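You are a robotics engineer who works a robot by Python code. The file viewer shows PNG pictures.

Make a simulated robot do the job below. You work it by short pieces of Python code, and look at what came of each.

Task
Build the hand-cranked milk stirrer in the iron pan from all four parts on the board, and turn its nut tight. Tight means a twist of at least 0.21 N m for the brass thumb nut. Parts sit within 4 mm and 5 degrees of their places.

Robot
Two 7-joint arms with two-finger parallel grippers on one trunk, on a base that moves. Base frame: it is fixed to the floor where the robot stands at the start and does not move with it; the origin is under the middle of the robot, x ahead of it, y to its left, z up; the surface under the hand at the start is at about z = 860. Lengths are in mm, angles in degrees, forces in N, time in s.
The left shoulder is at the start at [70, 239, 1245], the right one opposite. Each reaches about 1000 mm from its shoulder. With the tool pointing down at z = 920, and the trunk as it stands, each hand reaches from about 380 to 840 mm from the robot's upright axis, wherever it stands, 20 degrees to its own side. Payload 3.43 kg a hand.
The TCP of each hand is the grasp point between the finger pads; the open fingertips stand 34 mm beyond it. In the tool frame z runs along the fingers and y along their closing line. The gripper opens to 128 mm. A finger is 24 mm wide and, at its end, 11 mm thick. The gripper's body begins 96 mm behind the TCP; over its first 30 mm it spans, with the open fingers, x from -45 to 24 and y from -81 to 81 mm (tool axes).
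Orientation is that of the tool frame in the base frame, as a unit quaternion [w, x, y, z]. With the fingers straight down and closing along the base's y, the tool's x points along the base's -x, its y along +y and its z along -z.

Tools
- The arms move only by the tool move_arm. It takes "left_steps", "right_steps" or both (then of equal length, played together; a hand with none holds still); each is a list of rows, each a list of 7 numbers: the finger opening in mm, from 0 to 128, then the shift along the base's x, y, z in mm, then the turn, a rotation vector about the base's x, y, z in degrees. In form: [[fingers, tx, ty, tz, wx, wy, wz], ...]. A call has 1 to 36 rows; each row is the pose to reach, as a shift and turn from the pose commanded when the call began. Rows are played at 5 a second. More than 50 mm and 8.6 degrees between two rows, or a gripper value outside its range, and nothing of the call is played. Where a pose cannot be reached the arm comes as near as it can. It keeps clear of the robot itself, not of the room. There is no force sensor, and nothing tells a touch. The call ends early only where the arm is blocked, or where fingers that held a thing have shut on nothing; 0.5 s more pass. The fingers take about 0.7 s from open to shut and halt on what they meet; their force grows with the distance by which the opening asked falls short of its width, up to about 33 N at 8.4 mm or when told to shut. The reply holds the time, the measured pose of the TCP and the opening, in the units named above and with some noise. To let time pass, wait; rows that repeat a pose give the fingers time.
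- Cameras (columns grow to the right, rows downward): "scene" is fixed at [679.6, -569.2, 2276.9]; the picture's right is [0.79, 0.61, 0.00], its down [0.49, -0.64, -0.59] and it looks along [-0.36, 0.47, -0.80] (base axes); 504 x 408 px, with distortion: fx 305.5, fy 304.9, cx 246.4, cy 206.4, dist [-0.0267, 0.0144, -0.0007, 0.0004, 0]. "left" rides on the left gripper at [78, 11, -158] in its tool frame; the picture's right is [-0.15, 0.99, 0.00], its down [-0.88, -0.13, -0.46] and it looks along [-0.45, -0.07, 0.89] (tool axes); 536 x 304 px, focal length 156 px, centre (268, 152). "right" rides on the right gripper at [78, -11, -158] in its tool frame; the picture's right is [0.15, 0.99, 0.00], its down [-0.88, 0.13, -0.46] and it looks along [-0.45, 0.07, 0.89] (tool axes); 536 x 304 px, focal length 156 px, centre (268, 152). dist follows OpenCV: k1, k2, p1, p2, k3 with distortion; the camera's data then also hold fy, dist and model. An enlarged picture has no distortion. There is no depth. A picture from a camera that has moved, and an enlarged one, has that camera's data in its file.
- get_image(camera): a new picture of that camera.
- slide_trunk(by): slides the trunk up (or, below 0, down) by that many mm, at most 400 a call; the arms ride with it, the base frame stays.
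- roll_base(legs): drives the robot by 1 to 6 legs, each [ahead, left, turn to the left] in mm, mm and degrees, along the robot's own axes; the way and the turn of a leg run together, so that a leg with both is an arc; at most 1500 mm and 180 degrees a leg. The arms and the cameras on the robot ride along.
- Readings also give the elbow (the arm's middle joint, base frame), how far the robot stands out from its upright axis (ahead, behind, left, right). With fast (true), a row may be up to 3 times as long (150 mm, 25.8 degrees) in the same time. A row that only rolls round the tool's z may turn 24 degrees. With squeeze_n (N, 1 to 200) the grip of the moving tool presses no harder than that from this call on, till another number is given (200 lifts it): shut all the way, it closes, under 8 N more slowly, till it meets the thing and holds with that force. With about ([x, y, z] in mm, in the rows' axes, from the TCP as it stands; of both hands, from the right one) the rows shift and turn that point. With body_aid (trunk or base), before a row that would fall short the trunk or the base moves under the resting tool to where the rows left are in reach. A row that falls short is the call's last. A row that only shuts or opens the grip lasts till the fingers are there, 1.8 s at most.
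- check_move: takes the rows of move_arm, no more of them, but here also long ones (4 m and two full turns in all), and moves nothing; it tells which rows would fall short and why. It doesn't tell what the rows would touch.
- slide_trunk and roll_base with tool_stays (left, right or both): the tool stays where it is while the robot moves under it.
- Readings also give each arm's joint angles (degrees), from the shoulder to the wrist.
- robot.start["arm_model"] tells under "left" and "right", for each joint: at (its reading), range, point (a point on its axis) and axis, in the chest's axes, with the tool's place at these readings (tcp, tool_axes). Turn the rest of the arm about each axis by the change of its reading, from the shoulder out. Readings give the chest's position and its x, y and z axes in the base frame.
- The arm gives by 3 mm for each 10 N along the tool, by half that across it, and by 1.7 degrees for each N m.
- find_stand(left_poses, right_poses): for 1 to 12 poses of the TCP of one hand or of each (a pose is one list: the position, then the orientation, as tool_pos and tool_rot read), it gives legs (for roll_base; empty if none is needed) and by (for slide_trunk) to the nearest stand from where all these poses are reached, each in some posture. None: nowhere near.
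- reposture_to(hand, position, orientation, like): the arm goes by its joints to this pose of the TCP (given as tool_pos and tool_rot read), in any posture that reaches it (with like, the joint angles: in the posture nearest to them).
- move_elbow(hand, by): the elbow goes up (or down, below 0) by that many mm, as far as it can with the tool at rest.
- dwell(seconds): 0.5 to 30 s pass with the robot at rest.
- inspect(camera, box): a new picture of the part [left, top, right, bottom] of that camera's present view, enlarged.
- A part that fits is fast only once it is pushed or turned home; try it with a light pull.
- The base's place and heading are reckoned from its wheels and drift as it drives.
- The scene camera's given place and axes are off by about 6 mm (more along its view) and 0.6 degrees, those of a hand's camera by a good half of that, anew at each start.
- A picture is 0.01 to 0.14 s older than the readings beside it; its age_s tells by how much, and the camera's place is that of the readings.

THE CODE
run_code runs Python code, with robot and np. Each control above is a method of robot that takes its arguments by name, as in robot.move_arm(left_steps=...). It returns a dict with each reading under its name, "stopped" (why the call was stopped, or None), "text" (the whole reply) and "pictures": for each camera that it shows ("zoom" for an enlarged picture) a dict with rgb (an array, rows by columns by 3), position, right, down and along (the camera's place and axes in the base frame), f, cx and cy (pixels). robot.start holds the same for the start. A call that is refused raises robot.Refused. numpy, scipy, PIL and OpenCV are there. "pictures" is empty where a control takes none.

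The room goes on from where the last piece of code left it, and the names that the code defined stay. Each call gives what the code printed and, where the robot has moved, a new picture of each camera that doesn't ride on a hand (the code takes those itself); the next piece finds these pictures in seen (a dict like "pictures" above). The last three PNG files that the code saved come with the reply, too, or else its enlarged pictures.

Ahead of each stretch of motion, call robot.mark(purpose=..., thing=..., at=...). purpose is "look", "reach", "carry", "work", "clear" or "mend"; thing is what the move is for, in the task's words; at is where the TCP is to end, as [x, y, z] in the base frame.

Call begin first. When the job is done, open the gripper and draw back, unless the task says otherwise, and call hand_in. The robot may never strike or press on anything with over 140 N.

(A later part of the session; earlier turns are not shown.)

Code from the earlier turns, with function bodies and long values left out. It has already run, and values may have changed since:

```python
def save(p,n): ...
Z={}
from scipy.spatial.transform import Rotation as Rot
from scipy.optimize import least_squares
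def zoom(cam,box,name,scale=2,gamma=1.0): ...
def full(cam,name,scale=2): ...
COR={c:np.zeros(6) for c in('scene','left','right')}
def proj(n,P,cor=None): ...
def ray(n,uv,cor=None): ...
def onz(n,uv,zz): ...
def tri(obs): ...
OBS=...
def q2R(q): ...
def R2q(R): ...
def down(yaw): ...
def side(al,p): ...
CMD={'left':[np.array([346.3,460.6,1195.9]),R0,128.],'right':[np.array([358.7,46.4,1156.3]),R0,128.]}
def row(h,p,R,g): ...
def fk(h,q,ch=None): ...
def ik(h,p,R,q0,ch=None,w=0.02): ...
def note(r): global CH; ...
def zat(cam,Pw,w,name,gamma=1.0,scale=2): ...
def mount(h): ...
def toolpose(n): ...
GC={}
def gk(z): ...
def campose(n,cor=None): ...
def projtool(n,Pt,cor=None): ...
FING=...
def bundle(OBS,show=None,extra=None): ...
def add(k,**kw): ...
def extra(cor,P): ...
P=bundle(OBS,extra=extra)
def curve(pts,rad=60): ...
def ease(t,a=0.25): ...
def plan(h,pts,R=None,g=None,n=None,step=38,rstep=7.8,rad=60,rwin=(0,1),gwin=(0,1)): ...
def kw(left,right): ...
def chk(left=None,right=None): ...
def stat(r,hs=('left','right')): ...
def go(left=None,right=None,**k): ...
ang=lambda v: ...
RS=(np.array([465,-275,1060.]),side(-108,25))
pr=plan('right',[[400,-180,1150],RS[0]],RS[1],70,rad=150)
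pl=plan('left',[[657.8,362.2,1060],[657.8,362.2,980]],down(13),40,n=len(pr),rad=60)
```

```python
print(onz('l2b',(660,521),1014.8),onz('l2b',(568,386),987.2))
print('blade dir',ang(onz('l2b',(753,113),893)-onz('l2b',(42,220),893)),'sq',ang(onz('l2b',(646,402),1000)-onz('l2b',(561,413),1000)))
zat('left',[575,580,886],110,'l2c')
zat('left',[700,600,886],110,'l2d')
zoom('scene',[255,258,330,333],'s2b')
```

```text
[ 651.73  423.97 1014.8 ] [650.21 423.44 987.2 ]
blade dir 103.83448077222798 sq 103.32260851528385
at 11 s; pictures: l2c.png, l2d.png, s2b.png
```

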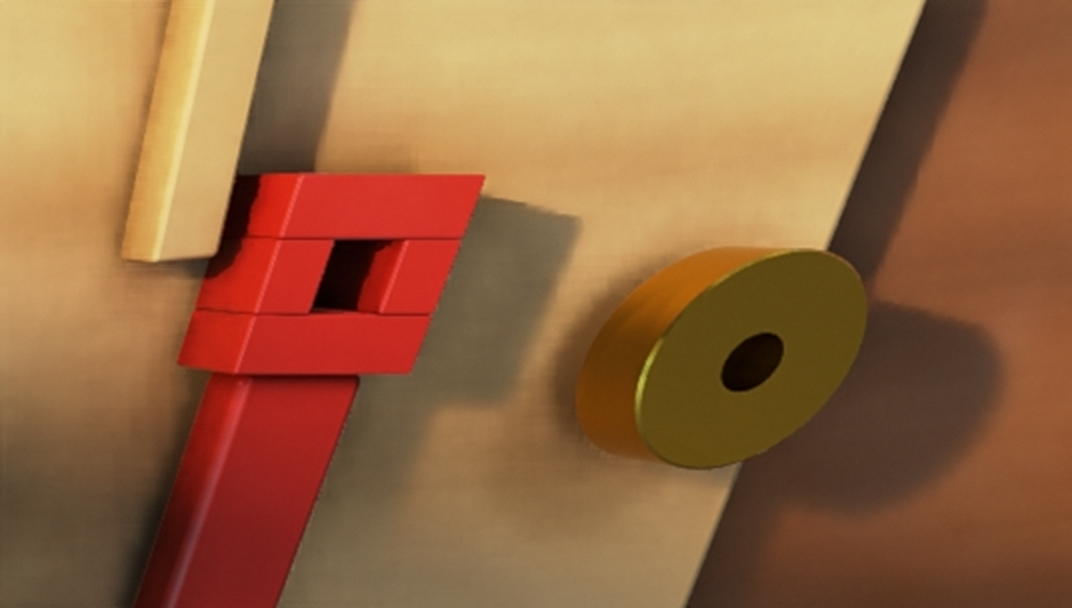

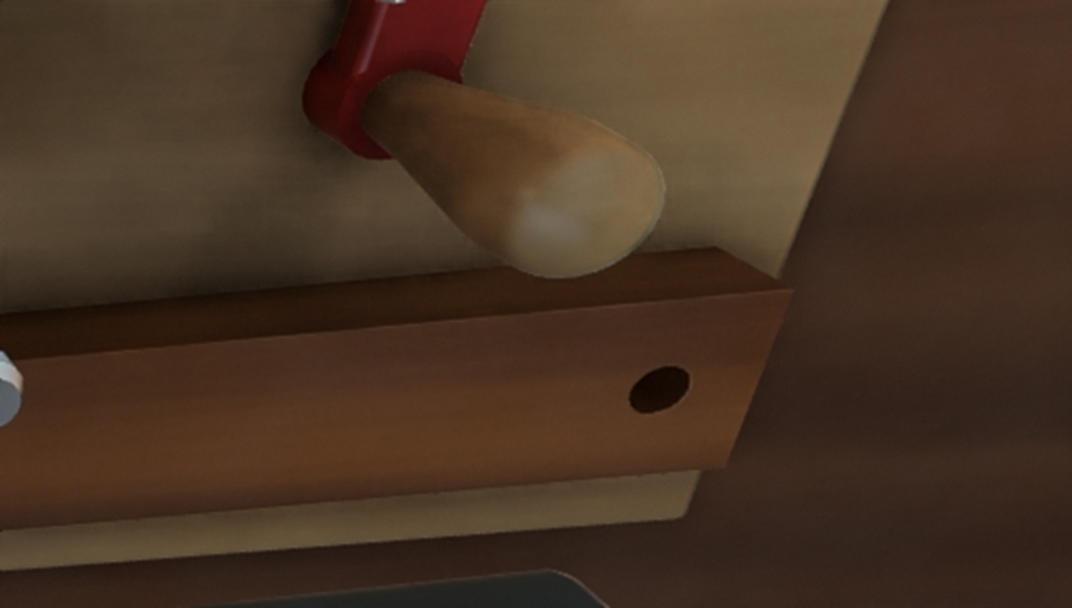

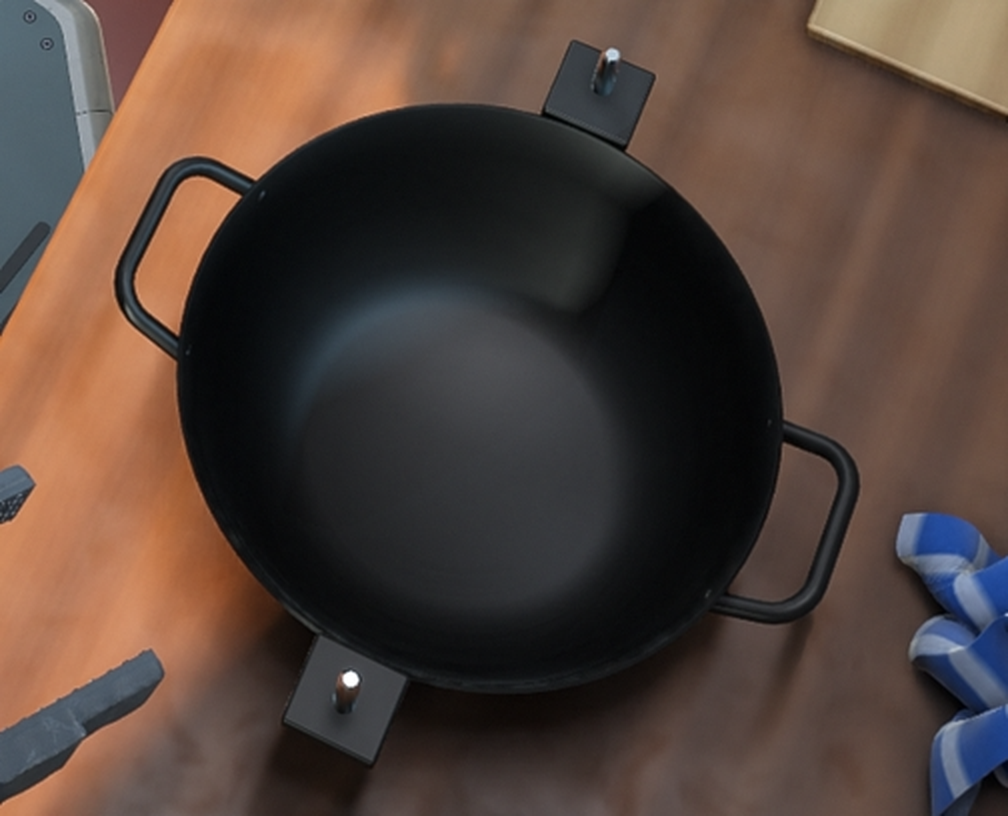

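```python
add('nut',l2c=(752.5,362),r2a=(363,188)); add('sq',l2c=(356,275.5)); add('hubA',l2c=(485,175)); add('hubB',l2c=(411,374)); add('brL',l2d=(659.5,389.5),a3=(551.5,102.5),a2=(888.5,444.5))
add('brC',l2b=(588,567.5),r2a=(725,300)); add('brR',r2a=(872,428.5)); add('brc1',r2a=(852,452)); add('brc2',r2a=(927,448))
OBS.pop('bNL');OBS.pop('bNR');OBS.pop('strip1');OBS.pop('strip2')
def extra(cor,P): return np.r_[(P['pinLtop'][2]-P['pinRtop'][2])/.3,(P['brL'][2]-P['brR'][2])/.3,(np.linalg.norm(P['pinLtop']-P['pinRtop'])-np.linalg.norm(P['brL']-P['brR']))/.3,(P['brC']-(P['brL']+P['brR'])/2)/.2]
P=bundle(OBS,extra=extra)
t1=onz('l2b',(660,521),P['top0'][2]); s1=onz('l2b',(568,386),P['sh0'][2]); print(t1,s1)
tg=np.r_[(t1[:2]+s1[:2])/2,980]; f=np.array([np.cos(np.radians(13)),np.sin(np.radians(13)),0]); lat=np.array([-f[1],f[0],0])
pl=plan('left',[CMD['left'][0]-36*f,tg-43*f,tg],step=16,rad=22)
print([(round((tg-x[0])@f),round((tg-x[0])@lat)) for x in pl])
```

```text
cost 35.154143396290635 finger [11.37 33.88] [[2.0, 1.0], [1.0, -0.0], [-0.0, -0.0], [-0.0, -1.0], [-2.0, 2.0], [0.0, 1.0], [-0.0, -0.0], [-1.0, -0.0], [1.0, -1.0], [-0.0, -1.0], [-0.0, -1.0], [-2.0, 2.0], [-2.0, -1.0]]
scene [ 3.26 -2.93 -4.79 -0.28  0.12  0.2 ] +- [2.71 2.85 2.95 0.1  0.1  0.11]
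left [-3.38 -2.95  2.19  0.03  0.09 -0.31] +- [0.41 0.52 0.72 0.11 0.1  0.09]
right [-1.34  0.42 10.21  0.42 -0.04  0.54] +- [0.46 0.58 0.96 0.1  0.1  0.11]
left [ 0.19  0.04 -0.15 -0.06  0.03 -0.03] +- 
left [-0.17 -0.34  0.32  0.09 -0.03  0.06] +- 
left [ 0.01 -0.07 -0.18  0.03  0.04 -0.02] +- 
right [ 0.01  0.12  0.06 -0.04 -0.05  0.01] +- 
right [ 0.15 -0.03 -0.09  0.07  0.11  0.02] +- 
nut [579.71 617.5  886.44] +- [0.67 0.79 1.16] {'a2': [0.8, 0.6], 'b2': [1.1, 0.7], 'c2': [-1.0, -0.0], 'l1d': [-0.4, -0.3], 'l2c': [0.4, -0.3], 'r2a': [-0.8, -0.1]}
sq [573.13 553.38 883.37] +- [0.6  0.68 1.18] {'a2': [-1.2, 2.1], 'b2': [0.6, 0.6], 'c2': [-0.3, 0.1], 'l1d': [-0.1, -0.4], 'l2c': [0.8, 0.5]}
pinLtop [510.21  86.77 983.51] +- [0.62 0.53 0.97] {'b1': [-0.0, 1.5], 'b3': [0.2, -0.7], 'c1': [1.0, -0.8], 'l1c': [0.0, 0.1]}
pinLbase [510.53  86.43 951.44] +- [0.74 0.57 1.1 ] {'b1': [-0.7, -0.3], 'b3': [0.4, -1.2], 'c1': [-0.5, 1.8]}
pinRtop [ 566.63 -199.18  983.27] +- [1.06 0.92 1.02] {'b1': [-0.1, -0.4], 'b3': [-0.8, 1.6]}
pinRbase [ 567.7  -200.35  951.69] +- [1.08 1.02 1.22] {'b1': [-0.2, -0.0], 'b3': [0.2, 0.2]}
hubA [558.39 566.17 882.88] +- [0.61 0.69 1.17] {'a2': [-2.1, -1.0], 'b2': [-0.6, -0.1], 'c2': [1.0, -1.2], 'l1d': [0.3, 1.8], 'l2c': [-0.4, 0.1]}
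hubB [585.78 568.43 883.32] +- [0.63 0.73 1.19] {'a2': [1.1, -0.3], 'b2': [0.3, -0.6], 'c2': [-0.3, 1.2], 'l1d': [-0.0, 0.0], 'l2c': [-0.3, -0.8]}
top0 [ 657.66  361.93 1013.96] +- [0.57 0.43 0.93] {'c3': [1.0, -0.3], 'l1a': [-0.6, -0.9]}
brC [744.19 488.76 886.51] +- [0.73 0.6  0.97] {'a3': [-0.2, 0.0], 'a1': [0.6, -0.8], 'l1e': [0.3, 0.1], 'l2b': [-0.5, 0.6], 'r2a': [-0.6, 0.2]}
brR [772.18 345.74 886.52] +- [0.74 0.58 0.95] {'a3': [0.0, 0.3], 'a1': [0.1, -0.7], 'l1e': [-0.2, 0.1], 'l1a': [-0.0, 0.2], 'r2a': [-1.0, 0.4]}
brc1 [755.62 323.42 885.66] +- [0.74 0.61 0.96] {'a1': [0.2, -1.1], 'l1e': [-0.2, -0.6], 'r2a': [2.0, 0.6]}
brc2 [796.29 331.4  885.53] +- [0.8  0.66 1.01] {'a1': [-0.0, 0.6], 'l1e': [0.4, -1.3], 'r2a': [1.8, -1.6]}
brc1b [755.65 323.59 868.89] +- [0.79 0.63 1.1 ] {'a1': [-0.7, 0.2], 'l1e': [0.3, 0.5]}
sh0 [657.03 361.84 986.39] +- [0.56 0.44 0.94] {'c3': [0.1, -0.0], 'l1a': [-0.0, -0.1]}
brL [716.28 631.85 886.58] +- [0.8  0.78 0.98] {'l2d': [-0.1, -0.3], 'a3': [0.6, -0.0], 'a2': [-0.7, 0.6]}
[ 652.09  424.5  1013.96] [650.4  423.89 986.39]
[(10, 62), (19, 62), (32, 60), (42, 50), (43, 35), (43, 20), (38, 6), (24, 0), (11, 0), (3, 0), (0, 0)]
at 11 s; pictures: none, as the robot has not moved
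```

```python
tg=np.array([651.3,424.4,980])
pl=plan('left',[CMD['left'][0]-36*f,tg-45*f,tg],step=16,rad=22)
robot.mark(purpose='mend',thing='paddle shaft of the stirrer',at=tg.tolist())
r=go(pl)
zat('left',[651.5,424.4,975],100,'l3a')
zat('left',[575,580,886],110,'l3c')
full('left','l3')
print(proj('l3a',t1))
```

```text
t 14.1 trunk [-725.0, 215.0]
left pos [651.7, 426.1, 979.0] err [ 0.4  1.7 -1. ] rot err [ 0.2   0.25 -0.14] grip 38.9 q [92.0, 54.8, -97.2, 86.1, 91.4, -84.7, 44.1]
[544.99 510.52]
at 14 s; pictures: scene, l3a.png, l3c.png, l3.png
```

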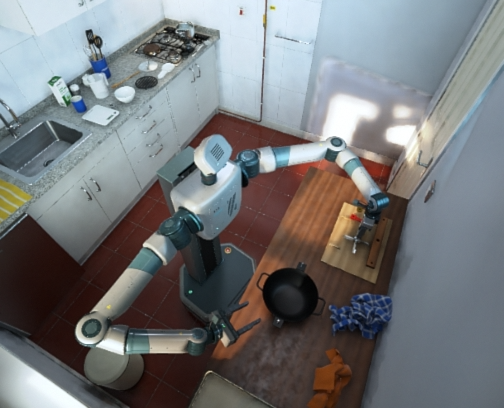

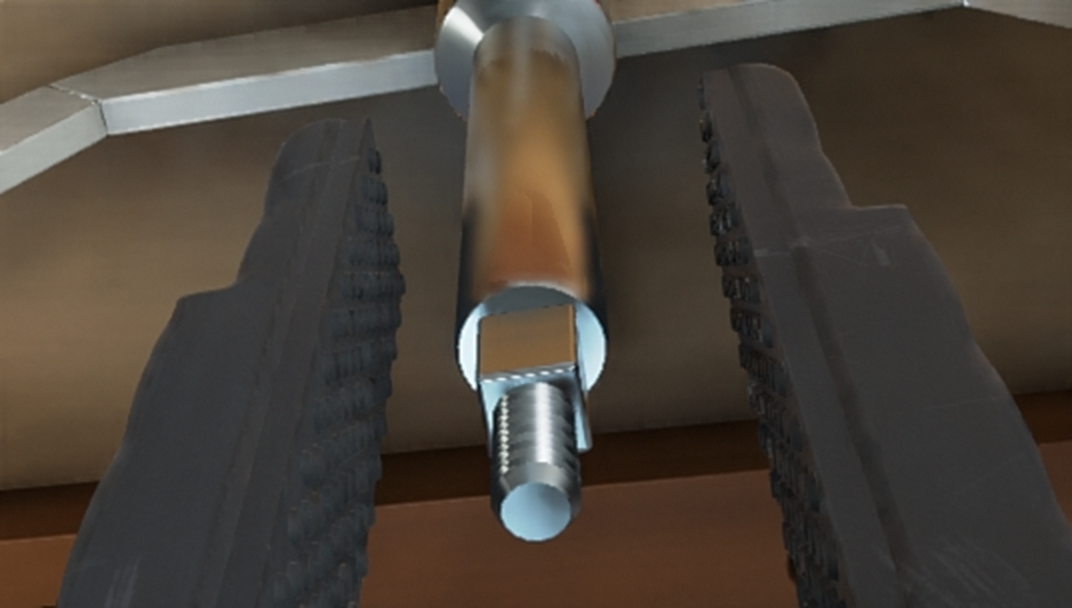

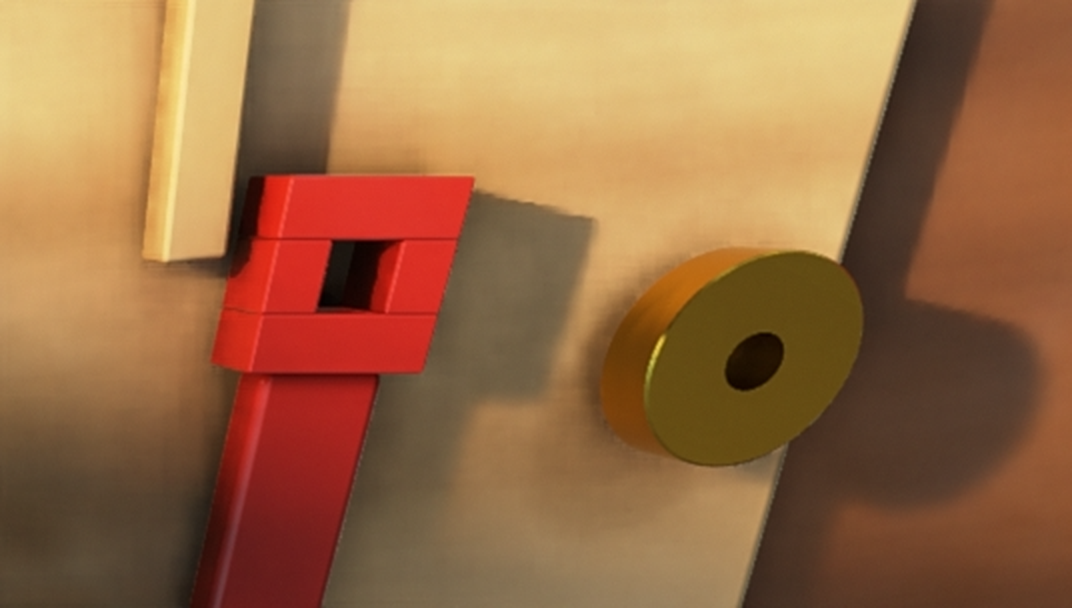

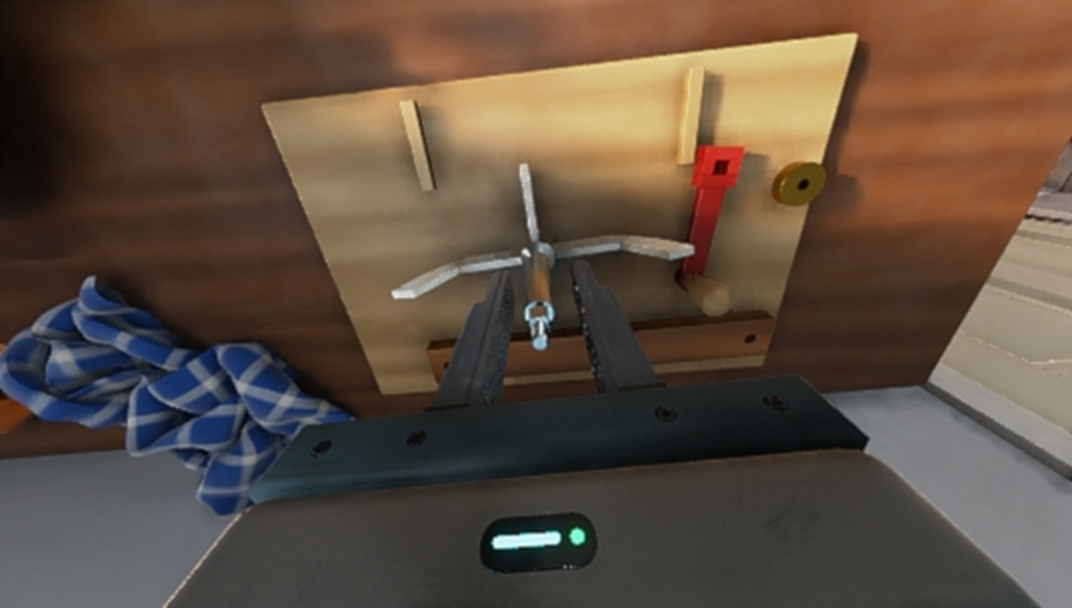

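```python
add('top1',l2b=(660,521),l3a=(536.5,512)); add('sh1',l2b=(568,386),l3a=(533,346)); add('sqt1',l2b=(561,413),l3a=(479,377)); add('sqt2',l2b=(646,402),l3a=(578,365)); add('sqb1',l2b=(528,365),l3a=(479,316))
add('nut',l3c=(754.5,361.5)); add('sq',l3c=(360,276)); add('hubA',l3c=(474,177)); add('hubB',l3c=(421,373))
P=bundle(OBS,extra=extra,show=['top1','sh1','sqt1','sqt2','sqb1','nut','sq','pinLtop','pinRtop'])
robot.mark(purpose='reach',thing='paddle shaft of the stirrer',at=tg.tolist())
r=go([(tg+[0,-1,0],down(13),0)])
zat('left',[651.5,424.4,975],100,'l4a')
```

```text
cost 37.9463734168678 finger [11.37 33.88] 
scene [ 2.95 -2.97 -4.9  -0.28  0.14  0.21] +- [2.61 2.84 2.94 0.1  0.1  0.11]
left [-3.38 -2.97  2.17  0.03  0.09 -0.32] +- [0.4  0.52 0.72 0.11 0.1  0.08]
right [-1.34  0.4  10.23  0.41 -0.04  0.55] +- [0.46 0.58 0.95 0.1  0.1  0.1 ]
left [ 0.2   0.04 -0.16 -0.06  0.03 -0.03] +- 
left [-0.17 -0.29  0.36  0.08 -0.04  0.07] +- 
left [-0.01 -0.04 -0.09  0.02  0.02 -0.04] +- 
left [ 0.02 -0.07 -0.11  0.02  0.02  0.01] +- 
right [ 0.    0.11  0.07 -0.04 -0.06  0.01] +- 
right [ 0.16 -0.03 -0.09  0.06  0.11  0.02] +- 
nut [579.93 617.6  886.28] +- [0.58 0.76 1.14] {'a2': [0.9, 0.6], 'b2': [1.0, 0.8], 'c2': [-1.0, 0.0], 'l1d': [-0.5, -0.3], 'l2c': [0.3, -0.2], 'r2a': [-0.9, -0.1], 'l3c': [0.2, -0.1]}
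sq [573.29 553.62 883.13] +- [0.51 0.62 1.15] {'a2': [-1.2, 1.8], 'b2': [0.9, 0.4], 'c2': [-0.1, 0.0], 'l1d': [0.5, -0.6], 'l2c': [1.4, 0.5], 'l3c': [-1.2, 0.2]}
pinLtop [510.26  86.73 983.44] +- [0.61 0.52 0.96] {'b1': [-0.1, 1.5], 'b3': [0.2, -0.8], 'c1': [1.1, -0.8], 'l1c': [0.0, 0.1]}
pinRtop [ 566.67 -199.27  983.19] +- [1.04 0.9  1.01] {'b1': [-0.0, -0.4], 'b3': [-0.8, 1.6]}
top1 [ 651.4   423.73 1015.15] +- [0.58 0.41 1.03] {'l2b': [-0.0, -0.2], 'l3a': [0.0, 0.1]}
sh1 [650.51 423.76 986.65] +- [0.58 0.4  1.14] {'l2b': [0.0, 1.2], 'l3a': [-0.0, -0.9]}
sqt1 [648.27 418.29 997.98] +- [0.57 0.39 1.09] {'l2b': [-0.0, -0.4], 'l3a': [0.0, 0.4]}
sqt2 [645.83 427.39 998.59] +- [0.55 0.41 1.08] {'l2b': [0.0, 0.2], 'l3a': [-0.0, -0.2]}
sqb1 [647.84 418.1  986.45] +- [0.57 0.38 1.14] {'l2b': [-0.0, -0.9], 'l3a': [0.0, 0.7]}
t 15.0 trunk [-725.0, 215.0]
left pos [649.1, 425.1, 979.4] err [-2.2  1.7 -0.6] rot err [-0.01  0.11 -0.26] grip 15.7 q [91.9, 54.9, -97.0, 86.4, 91.4, -84.5, 44.2]
at 15 s; pictures: scene, l4a.png
```

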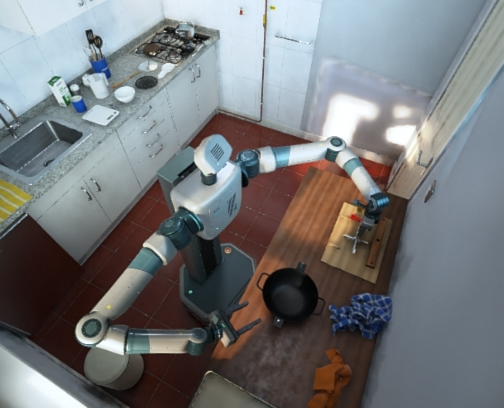

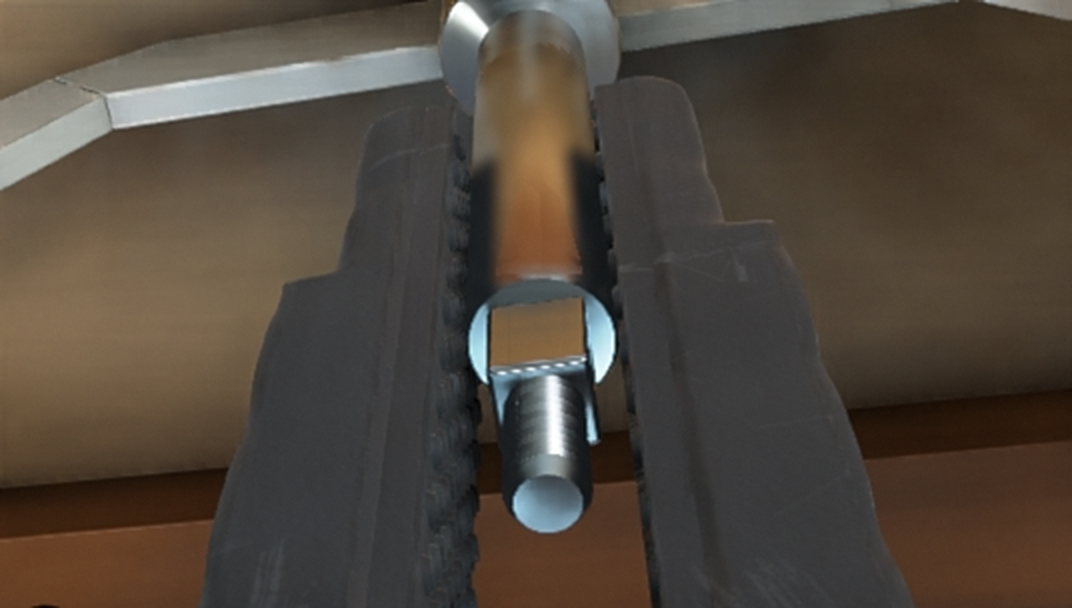

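```python
def tp(h):
    z=dict(robot.get_image(camera=h)['pictures'][h]); z['cam']=h; z['scale']=1
    p,R=toolpose(z); return p,Rot.from_matrix(R)
def stat(r,hs=('left','right')):
    for h in hs:
        p,R=tp(h)
        print(h,'cam-pos',p,'err',p-CMD[h][0],(R*CMD[h][1].inv()).as_rotvec(degrees=True),'| read err',np.array(r[h+'_tool_pos'])-CMD[h][0],(q2R(r[h+'_tool_rot'])*CMD[h][1].inv()).as_rotvec(degrees=True),'grip',r[h+'_grip_width'],'q',r[h+'_joint angles'])
for n in('l2a','l3a','l4a'): print(toolpose(n)[0],(Rot.from_matrix(toolpose(n)[1])*down(13).inv()).as_rotvec(degrees=True))
C=(P['pinLtop']+P['pinRtop'])/2; print(C)
p0=CMD['left'][0]
pl=plan('left',[[p0[0],p0[1]-5,1060],[610,280,1135],[C[0],C[1],1135],[C[0],C[1],1020]],rad=70,step=40)
print(len(pl),[x[0].round().tolist() for x in pl]); chk(pl)
```

```text
[657.15 362.48 980.34] [ 0.29  0.12 -0.07]
[650.24 425.71 979.58] [ 0.32  0.24 -0.01]
[649.57 424.65 980.9 ] [ 0.04  0.01 -0.16]
[538.47 -56.27 983.32]
23 [[651.0, 423.0, 983.0], [651.0, 422.0, 993.0], [651.0, 420.0, 1010.0], [649.0, 414.0, 1032.0], [645.0, 400.0, 1058.0], [638.0, 374.0, 1083.0], [629.0, 342.0, 1101.0], [619.0, 308.0, 1117.0], [610.0, 273.0, 1128.0], [601.0, 236.0, 1134.0], [593.0, 199.0, 1135.0], [585.0, 161.0, 1135.0], [577.0, 124.0, 1135.0], [569.0, 86.0, 1135.0], [561.0, 49.0, 1135.0], [553.0, 12.0, 1135.0], [545.0, -25.0, 1128.0], [540.0, -49.0, 1102.0], [539.0, -56.0, 1073.0], [538.0, -56.0, 1050.0], [538.0, -56.0, 1033.0], [538.0, -56.0, 1023.0], [538.0, -56.0, 1020.0]]
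every row is in reach
at 15 s; pictures: scene
```

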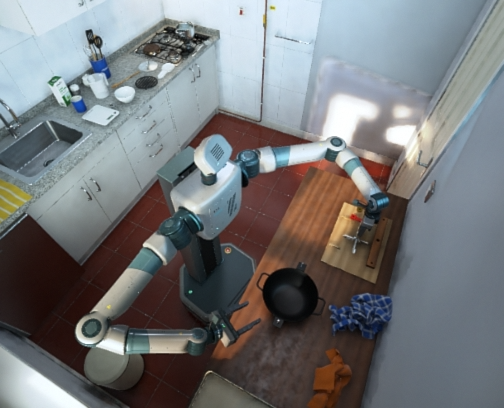

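```python
robot.mark(purpose='carry',thing='paddle shaft into the iron pan',at=[538.5,-56.3,976])
r=go(pl)
full('left','l5')
zat('left',P['pinLtop'],90,'l5a')
zat('left',P['pinRtop'],90,'l5b')
print(proj('l5a',P['pinLtop']),proj('l5b',P['pinRtop']))
```

```text
t 19.9 trunk [-725.0, 215.0]
left cam-pos [ 538.39  -55.03 1020.29] err [-0.07  1.25  0.29] [ 0.25 -0.05  0.01] | read err [ 0.93  1.27 -0.9 ] [ 0.11  0.01 -0.03] grip 15.7 q [97.0, 9.8, -96.7, 99.4, 95.7, -83.5, 101.8]
[533.55 306.05] [539.21 300.98]
at 20 s; pictures: scene, l5.png, l5a.png, l5b.png
```

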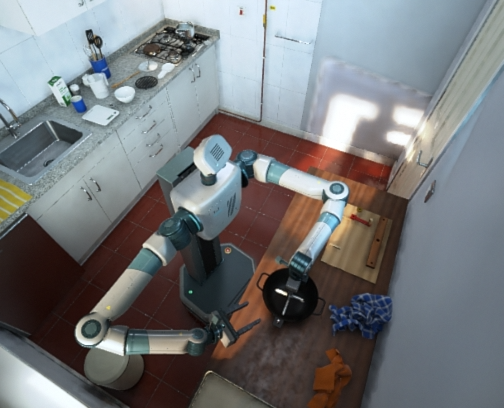

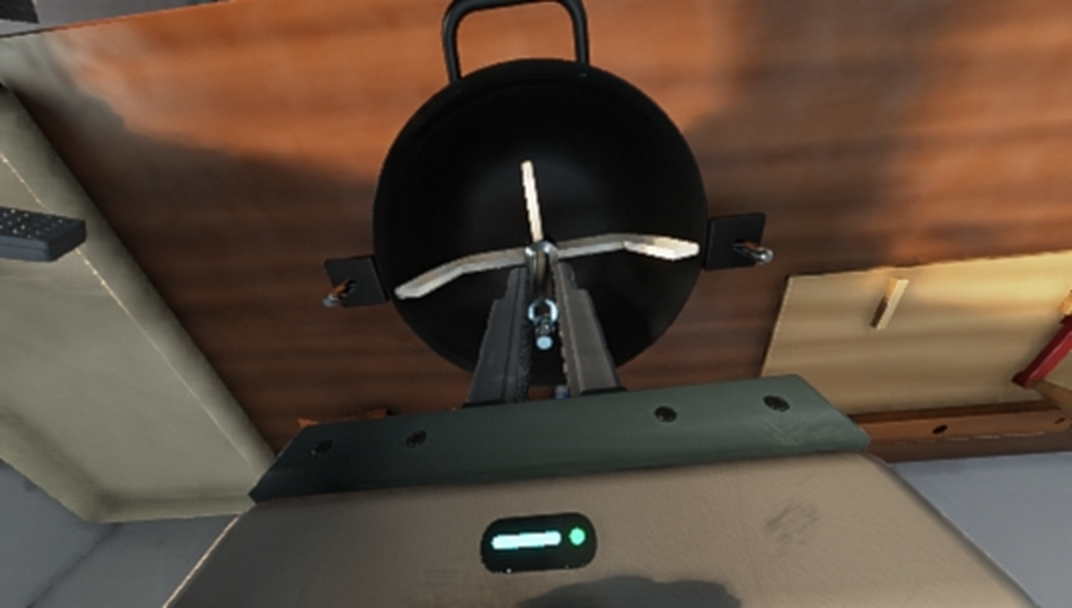

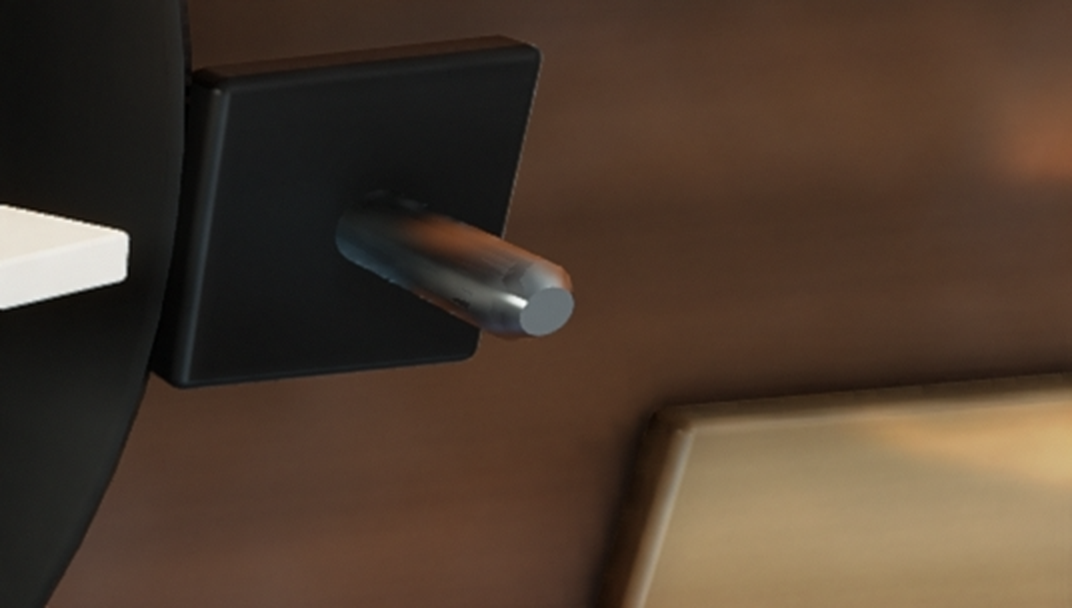

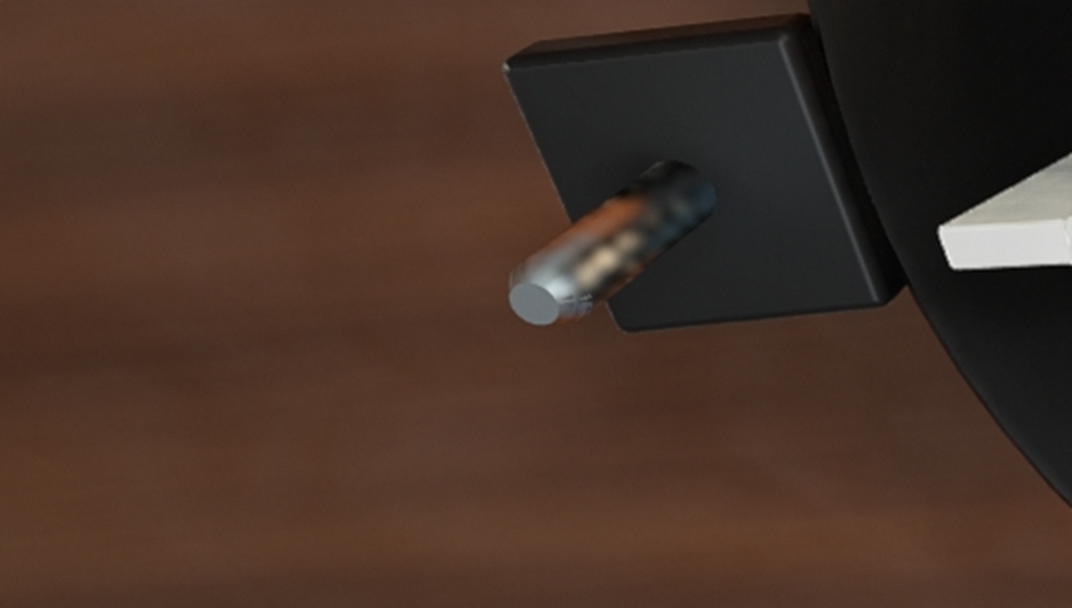

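```python
zat('left',CMD['left'][0]+[0,0,-5],100,'l5c')
zat('right',[538,-56,940],170,'r5a',gamma=0.7)
zat('right',P['pinLtop'],90,'r5b')
print(proj('r5b',P['pinLtop']))
for n in('l4a','l5c'): print(Z[n+'.png']['cx'],Z[n+'.png']['cy'],Z[n+'.png']['f'])
```

```text
[540.72 303.11]
252.0 149.3 832.6
257.3 157.4 836.8
at 20 s; pictures: l5c.png, r5a.png, r5b.png
```

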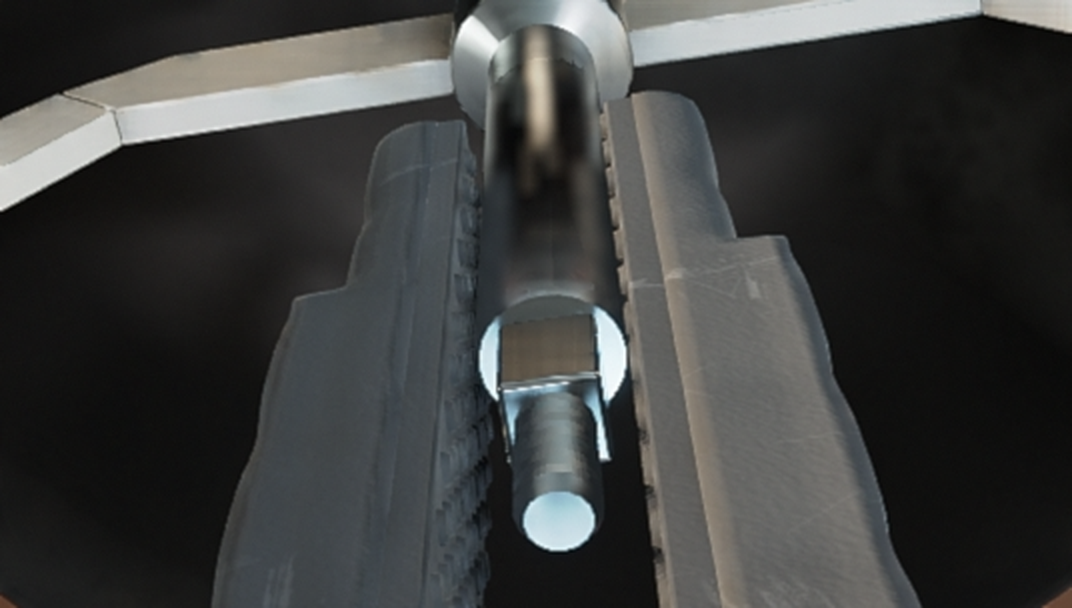

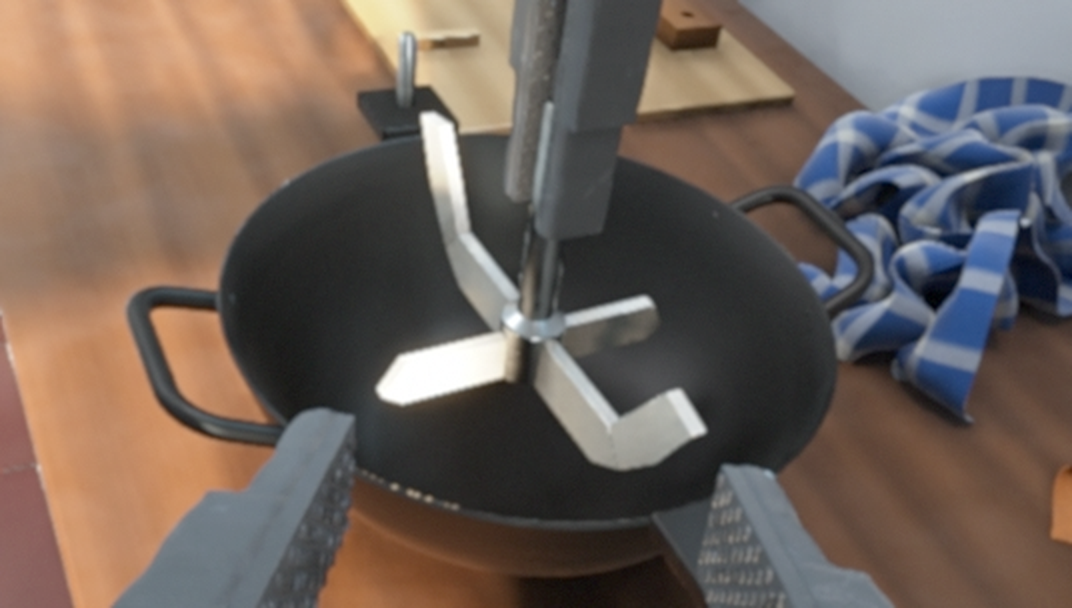

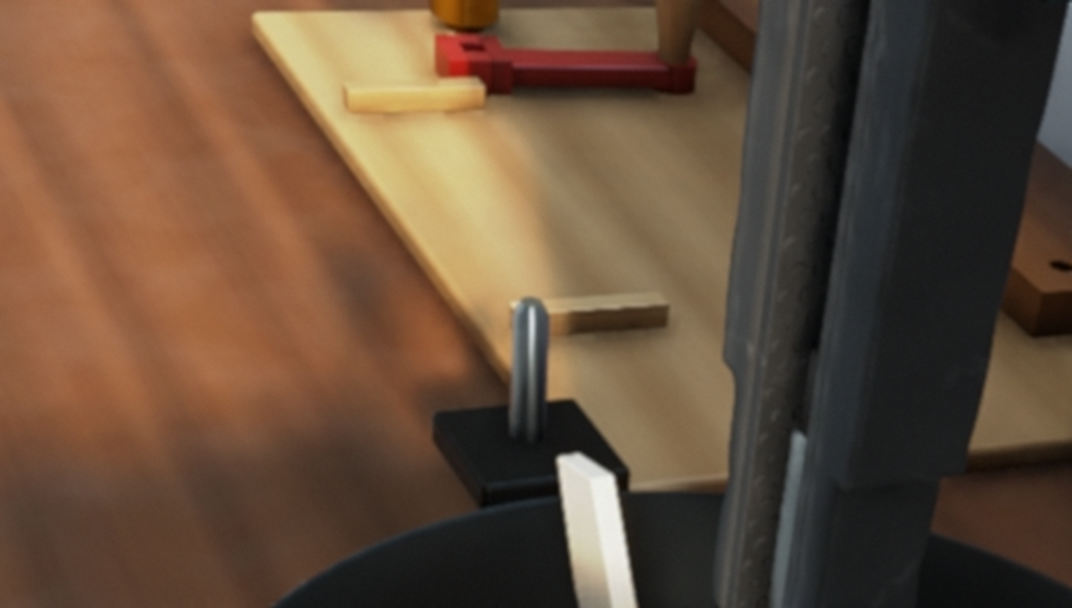

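```python
import inspect as _i
def bundle(OBS,show=None,extra=None):
    names=list(OBS); cams=['scene','left','right']
    groups=sorted({gk(Z[n+'.png']) for k in names for n in OBS[k] if Z[n+'.png']['cam']!='scene'})
    gname={gk(Z[n+'.png']):n for k in names for n in OBS[k]}
    keys=cams+groups; nk=6*len(keys)
    x0=np.concatenate([COR[c] for c in cams]+[GC.get(g,np.zeros(6)) for g in groups]+[tri(OBS[k]) for k in names]+[[11.4,34]])
    sig={'scene':np.array([4,4,8,.4,.4,.4]),'left':np.array([2.5,2.5,5,.25,.25,.25]),'right':np.array([2.5,2.5,5,.25,.25,.25])}
    for g in groups: sig[g]=np.array([.7,.7,.7,.12,.12,.12])
    def un(x): return {c:x[6*i:6*i+6] for i,c in enumerate(keys)},{k:x[nk+3*i:nk+3+3*i] for i,k in enumerate(names)}
    byn={}
    for i,k in enumerate(names):
        for n,uv in OBS[k].items(): byn.setdefault(n,[]).append((i,uv))
    byn={n:(np.array([a for a,b in v]),np.array([b for a,b in v],float)) for n,v in byn.items()}
    fc={}
    def res(x):
        cor,P=un(x); r=[cor[c]/sig[c] for c in keys]; X=x[nk:-2].reshape(-1,3)
        for n,(ii,uv) in byn.items(): r.append(((proj(n,X[ii],cor)-uv)/1.0).ravel())
        key=x[6:18].tobytes()+x[-2:].tobytes()
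        if key not in fc: fc[key]=np.concatenate([(projtool(n,[sx*x[-2],sy*w/2,x[-1]],cor)-uv)/2.5 for n,sx,sy,w,uv in FING])
        r.append(fc[key]); r.append([(x[-2]-12)/2,(x[-1]-34)/0.7])
        if extra: r.append(extra(cor,P))
        return np.concatenate(r)
    s=least_squares(res,x0,loss='soft_l1',f_scale=2,max_nfev=12); cor,P=un(s.x)
    sd=np.sqrt(np.diag(np.linalg.inv(s.jac.T@s.jac)))
    for c in cams: COR[c]=cor[c]
    for g in groups: GC[g]=cor[g]
    print('cost',round(s.cost,1),'finger',s.x[-2:])
    for i,c in enumerate(keys): print(c if i<3 else gname[c],cor[c],sd[6*i:6*i+6] if i<3 else '')
    for i,k in enumerate(names):
        e={n:np.round(proj(n,P[k])-uv,1).tolist() for n,uv in OBS[k].items()}
        if show is None or k in show or max(np.abs(list(e.values())).ravel())>3.5: print(k,P[k],'+-',sd[nk+3*i:nk+3+3*i],e)
    return P
add('pinLtop',l5a=(547,311),r5b=(530,303),r2a=(420,461)); add('pinRtop',l5b=(534.5,303)); add('brR',r5b=(1062,265.5)); add('sq',r5b=(474,47))
P=bundle(OBS,extra=extra,show=['top1','sh1','nut','sq','pinLtop','pinRtop','pinLbase','pinRbase','brC','brL','brR','brc1b'])
C=(P['pinLtop']+P['pinRtop'])/2; print(C)
def intool(n,Pw): p,R=toolpose(n); return (np.asarray(Pw)-p)@R
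def toworld(n,Pt): p,R=toolpose(n); return p+R@np.asarray(Pt)
tt=intool('l4a',onz('l4a',(548,503.5),P['top1'][2])); print('top in tool',tt,projtool('l5c',tt))
print('now',toolpose('l5c')[0],toworld('l5c',tt),'grasp pose',toolpose('l4a')[0])
for n in('l2a','l3a','l4a','l5c'): print(toolpose(n)[0],(Rot.from_matrix(toolpose(n)[1])*down(13).inv()).as_rotvec(degrees=True))
print('hub',tri({'l5c':(542,62),'r5a':(533,322)}), 'blade mid',(tri({'l5c':(121,144),'r5a':(619,424)})+tri({'l5c':(982,15),'r5a':(471,231)}))/2)
```

```text
cost 48.5 finger [11.36 34.18]
scene [ 3.   -4.01 -2.96 -0.3   0.15  0.29] [2.33 2.62 2.57 0.1  0.09 0.08]
left [-3.26 -3.05  2.49  0.04  0.05 -0.31] [0.39 0.51 0.64 0.12 0.09 0.07]
right [-1.04  0.03 10.72  0.36 -0.1   0.54] [0.43 0.5  0.84 0.1  0.1  0.1 ]
b2 [ 0.63 -0.1  -0.34 -0.07  0.   -0.  ] 
l5b [ 0.02 -0.69  0.55  0.06  0.01 -0.03] 
l1a [-0.41 -0.47  0.22  0.1  -0.04  0.13] 
l3a [-0.18 -0.1  -0.19  0.03  0.02 -0.06] 
l2b [-0.23 -0.12 -0.36  0.03  0.01  0.01] 
c2 [ 0.39  0.15  0.23 -0.03 -0.04  0.  ] 
r5b [ 1.14 -0.45 -0.07  0.02  0.04  0.1 ] 
r2a [ 0.16  0.18 -0.3   0.1   0.18 -0.03] 
nut [579.88 617.37 885.87] +- [0.65 0.86 1.16] {'a2': [0.8, 0.5], 'b2': [0.8, 0.7], 'c2': [-0.8, 0.0], 'l1d': [-0.4, -0.5], 'l2c': [0.2, -0.3], 'r2a': [-0.4, -0.1], 'l3c': [0.1, 0.1]}
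sq [573.22 553.39 882.74] +- [0.59 0.69 1.12] {'a2': [-1.1, 2.0], 'b2': [0.6, 0.4], 'c2': [-0.1, -0.0], 'l1d': [0.6, -0.6], 'l2c': [1.3, 0.5], 'l3c': [-1.2, 0.3], 'r5b': [-0.4, -0.1]}
pinLtop [509.65  87.07 983.75] +- [0.43 0.47 0.64] {'b1': [0.1, 1.1], 'b3': [0.3, -0.7], 'c1': [1.2, -1.1], 'l1c': [-0.1, 0.1], 'l5a': [-0.1, -0.1], 'r5b': [0.8, -0.5], 'r2a': [-0.4, 0.3]}
pinLbase [510.05  86.61 951.67] +- [0.57 0.52 0.86] {'b1': [-0.5, -0.4], 'b3': [0.4, -1.0], 'c1': [-0.6, 1.5]}
pinRtop [ 565.62 -198.82  983.52] +- [0.66 0.71 0.7 ] {'b1': [-0.1, -0.3], 'b3': [-0.6, 1.1], 'l5b': [0.1, -0.0]}
pinRbase [ 566.73 -200.    952.14] +- [0.72 0.81 0.87] {'b1': [-0.1, -0.0], 'b3': [0.1, 0.1]}
brC [744.04 488.16 886.37] +- [0.69 0.6  0.94] {'a3': [-0.2, 0.0], 'a1': [0.6, -0.8], 'l1e': [0.2, 0.1], 'l2b': [-0.6, 0.3], 'r2a': [-0.4, 0.1]}
brR [771.8  345.2  886.44] +- [0.67 0.52 0.92] {'a3': [0.0, 0.4], 'a1': [0.1, -0.6], 'l1e': [-0.3, 0.2], 'l1a': [-0.1, 0.3], 'r2a': [-1.2, 0.4], 'r5b': [-0.2, 0.5]}
brc1b [755.22 323.1  868.85] +- [0.7  0.54 1.  ] {'a1': [-0.8, 0.2], 'l1e': [0.3, 0.6]}
brL [716.37 631.18 886.41] +- [0.76 0.77 0.96] {'l2d': [0.1, -0.1], 'a3': [0.7, -0.2], 'a2': [-0.6, 0.3]}
top1 [ 651.46  423.61 1014.69] +- [0.79 0.59 1.21] {'l2b': [-0.0, -0.2], 'l3a': [0.0, 0.1]}
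sh1 [650.57 423.62 986.14] +- [0.76 0.58 1.34] {'l2b': [0.0, 1.3], 'l3a': [-0.0, -1.0]}
[537.64 -55.87 983.63]
top in tool [ -0.99  -0.05 -33.79] [558.82 520.73]
now [ 537.86  -55.01 1019.4 ] [ 538.85  -54.98 1053.2 ] grasp pose [649.57 424.65 980.9 ]
[656.97 362.17 980.52] [ 0.28  0.13 -0.09]
[650.15 425.54 979.63] [0.31 0.24 0.01]
[649.57 424.65 980.9 ] [ 0.04  0.01 -0.16]
[ 537.86  -55.01 1019.4 ] [0.24 0.02 0.04]
hub [538.6  -54.38 930.5 ] blade mid [541.39 -54.11 931.1 ]
at 20 s; pictures: none, as the robot has not moved
```

```python
p=CMD['left'][0]+[-1.1,-1.3,0]; p[2]=974.5
robot.mark(purpose='carry',thing='paddle shaft into the iron pan',at=p.tolist())
r=go(plan('left',[p],step=10))
zat('left',P['pinLtop'],90,'l6a')
zat('left',P['pinRtop'],90,'l6b')
zat('left',CMD['left'][0]+[0,0,-5],100,'l6c')
print(proj('l6a',P['pinLtop']),proj('l6b',P['pinRtop']),projtool('l6c',tt))
```

```text
t 21.7 trunk [-725.0, 215.0]
left cam-pos [538.68 -56.73 974.83] err [1.31 0.84 0.33] [0.2  0.07 0.03] | read err [ 1.23 -0.13 -0.3 ] [ 0.11  0.01 -0.03] grip 15.7 q [93.2, 9.3, -98.9, 99.0, 91.6, -81.2, 102.3]
[536.21 305.74] [530.73 304.11] [548.02 531.33]
at 22 s; pictures: scene, l6a.png, l6b.png, l6c.png
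```

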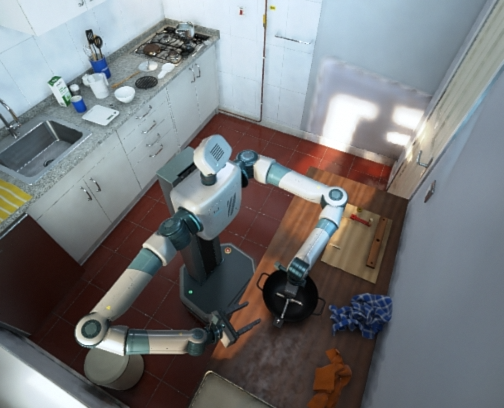

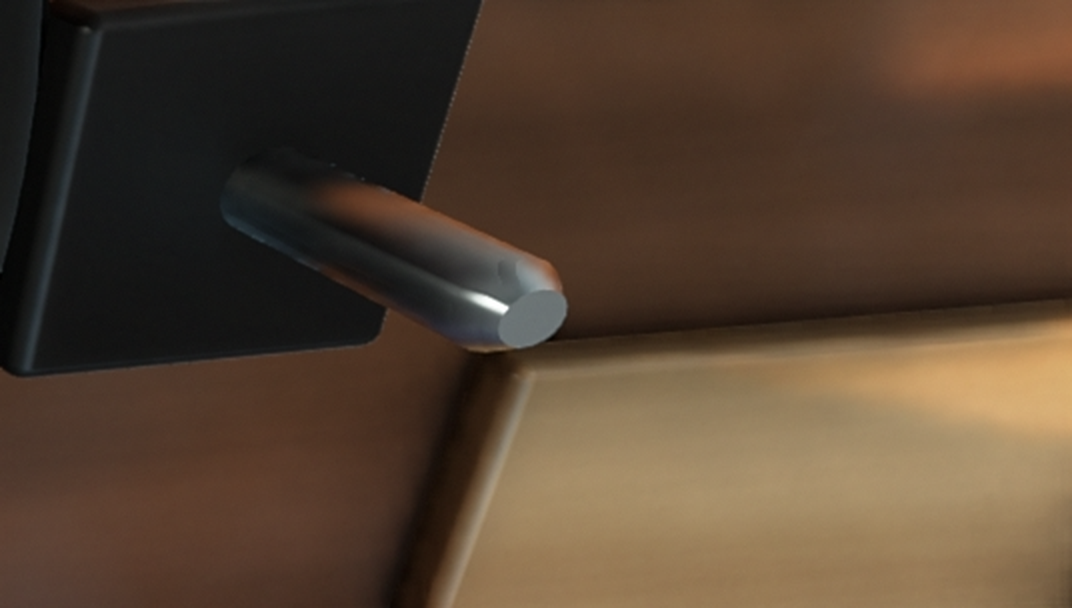

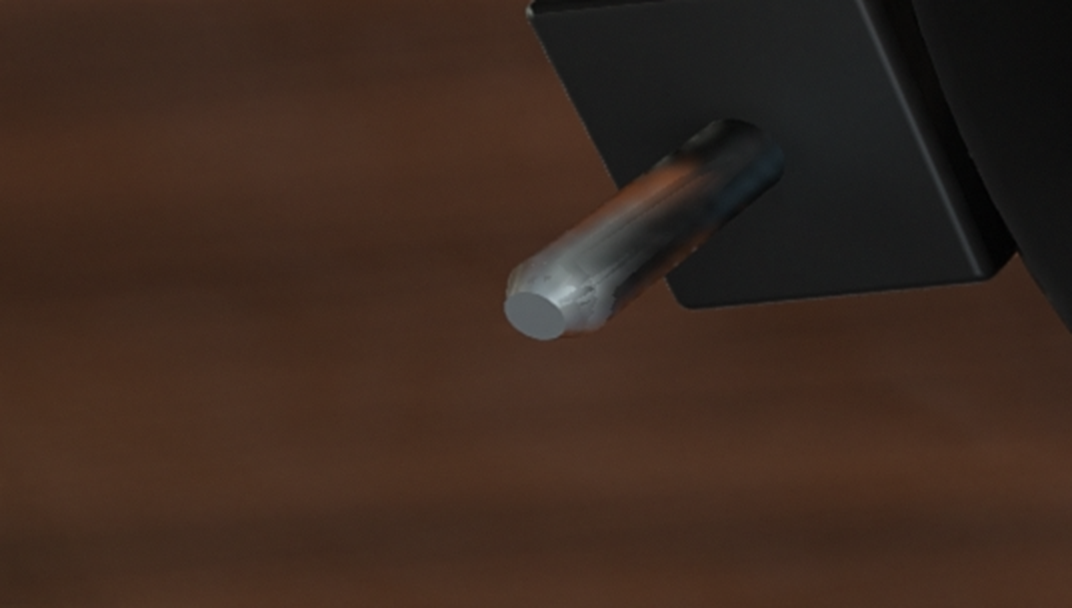

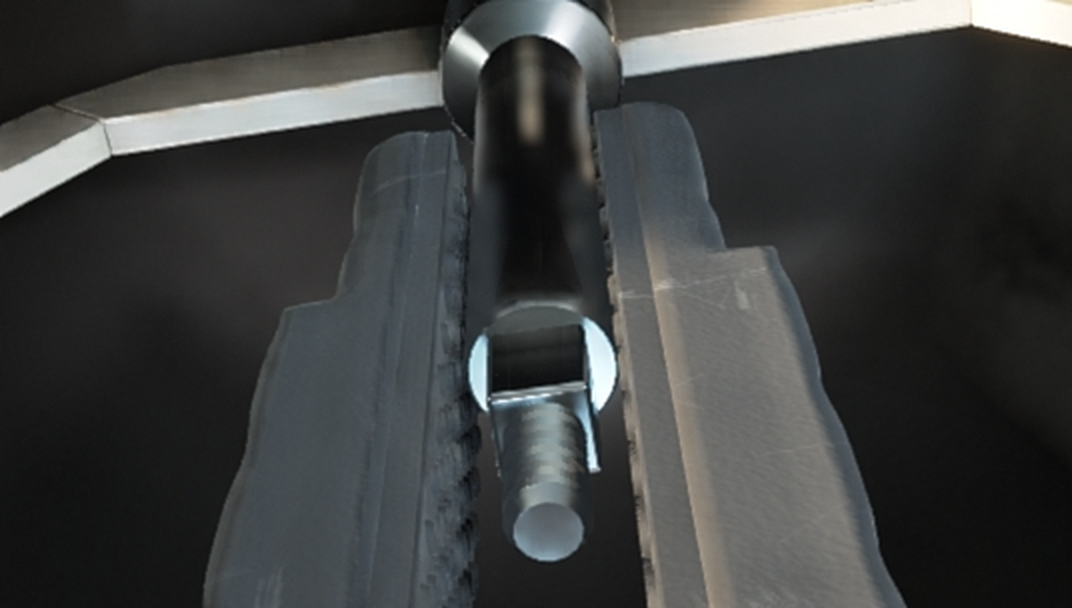

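```python
add('pinLtop',l6a=(533,319)); add('pinRtop',l6b=(535,316))
P=bundle(OBS,extra=extra,show=['pinLtop','pinRtop'])
C=(P['pinLtop']+P['pinRtop'])/2; print(C)
tt=intool('l4a',onz('l4a',(548,503.5),P['top1'][2]))
print('now',toolpose('l6c')[0],toworld('l6c',tt),toworld('l6c',tt+[0,0,146]),'C in tool',intool('l6c',C),tt)
print(onz('l6c',(543,368),toworld('l6c',tt)[2]-29))
```

```text
cost 49.3 finger [11.36 34.24]
scene [ 3.05 -3.98 -2.68 -0.31  0.15  0.27] [2.32 2.59 2.47 0.1  0.09 0.08]
left [-3.3  -3.17  2.52  0.02  0.06 -0.33] [0.39 0.5  0.62 0.12 0.09 0.07]
right [-0.99 -0.   10.79  0.36 -0.11  0.52] [0.43 0.49 0.83 0.1  0.1  0.1 ]
b2 [ 0.57 -0.08 -0.26 -0.07  0.   -0.01] 
l5b [ 0.06 -0.48  0.67  0.04  0.02 -0.04] 
l6b [-0.03 -0.68 -0.26  0.05 -0.   -0.  ] 
l1a [-0.4  -0.39  0.24  0.1  -0.04  0.12] 
l3a [-0.16 -0.04 -0.17  0.02  0.02 -0.06] 
l2b [-0.2  -0.05 -0.34  0.02  0.01  0.02] 
c2 [ 0.38  0.21  0.22 -0.04 -0.03  0.01] 
r5b [ 1.32 -0.46 -0.06  0.02  0.05  0.09] 
r2a [ 0.28  0.17 -0.28  0.1   0.19 -0.03] 
pinLtop [509.85  87.13 983.74] +- [0.4  0.43 0.63] {'b1': [0.1, 1.0], 'b3': [0.3, -0.7], 'c1': [1.2, -1.1], 'l1c': [-0.1, 0.1], 'l5a': [-0.1, -0.1], 'r5b': [0.9, -0.5], 'r2a': [-0.2, 0.3], 'l6a': [0.0, -0.1]}
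pinRtop [ 565.97 -198.7   983.52] +- [0.59 0.63 0.68] {'b1': [0.0, -0.3], 'b3': [-0.5, 1.1], 'l5b': [0.1, -0.0], 'l6b': [-0.0, -0.1]}
[537.91 -55.79 983.63]
now [537.81 -56.84 974.68] [ 538.78  -56.79 1008.48] [538.48 -56.3  862.48] C in tool [-0.32  1.03 -8.94] [ -0.91  -0.04 -33.8 ]
[538.45 -56.59 979.48]
at 22 s; pictures: none, as the robot has not moved
```

```python
p=CMD['left'][0]+[-0.4,0.6,-0.7]
robot.mark(purpose='clear',thing='paddle shaft in the iron pan',at=p.tolist())
r=go([(p,down(13),0),(p,down(13),44)])
zat('left',P['pinLtop'],90,'l7a')
zat('left',P['pinRtop'],90,'l7b')
zat('left',CMD['left'][0]+[0,0,-5],100,'l7c')
print(proj('l7a',P['pinLtop']),proj('l7b',P['pinRtop']),projtool('l7c',tt))
```

```text
t 22.4 trunk [-725.0, 215.0]
left cam-pos [537.7  -56.33 974.25] err [0.73 0.64 0.45] [ 0.24 -0.01  0.03] | read err [ 0.33 -0.33  0.1 ] [ 0.23  0.03 -0.03] grip 43.5 q [93.1, 9.3, -99.0, 99.0, 91.6, -81.2, 102.3]
[530.49 303.9 ] [538.15 302.15] [548.  524.9]
at 22 s; pictures: scene, l7a.png, l7b.png, l7c.png
```

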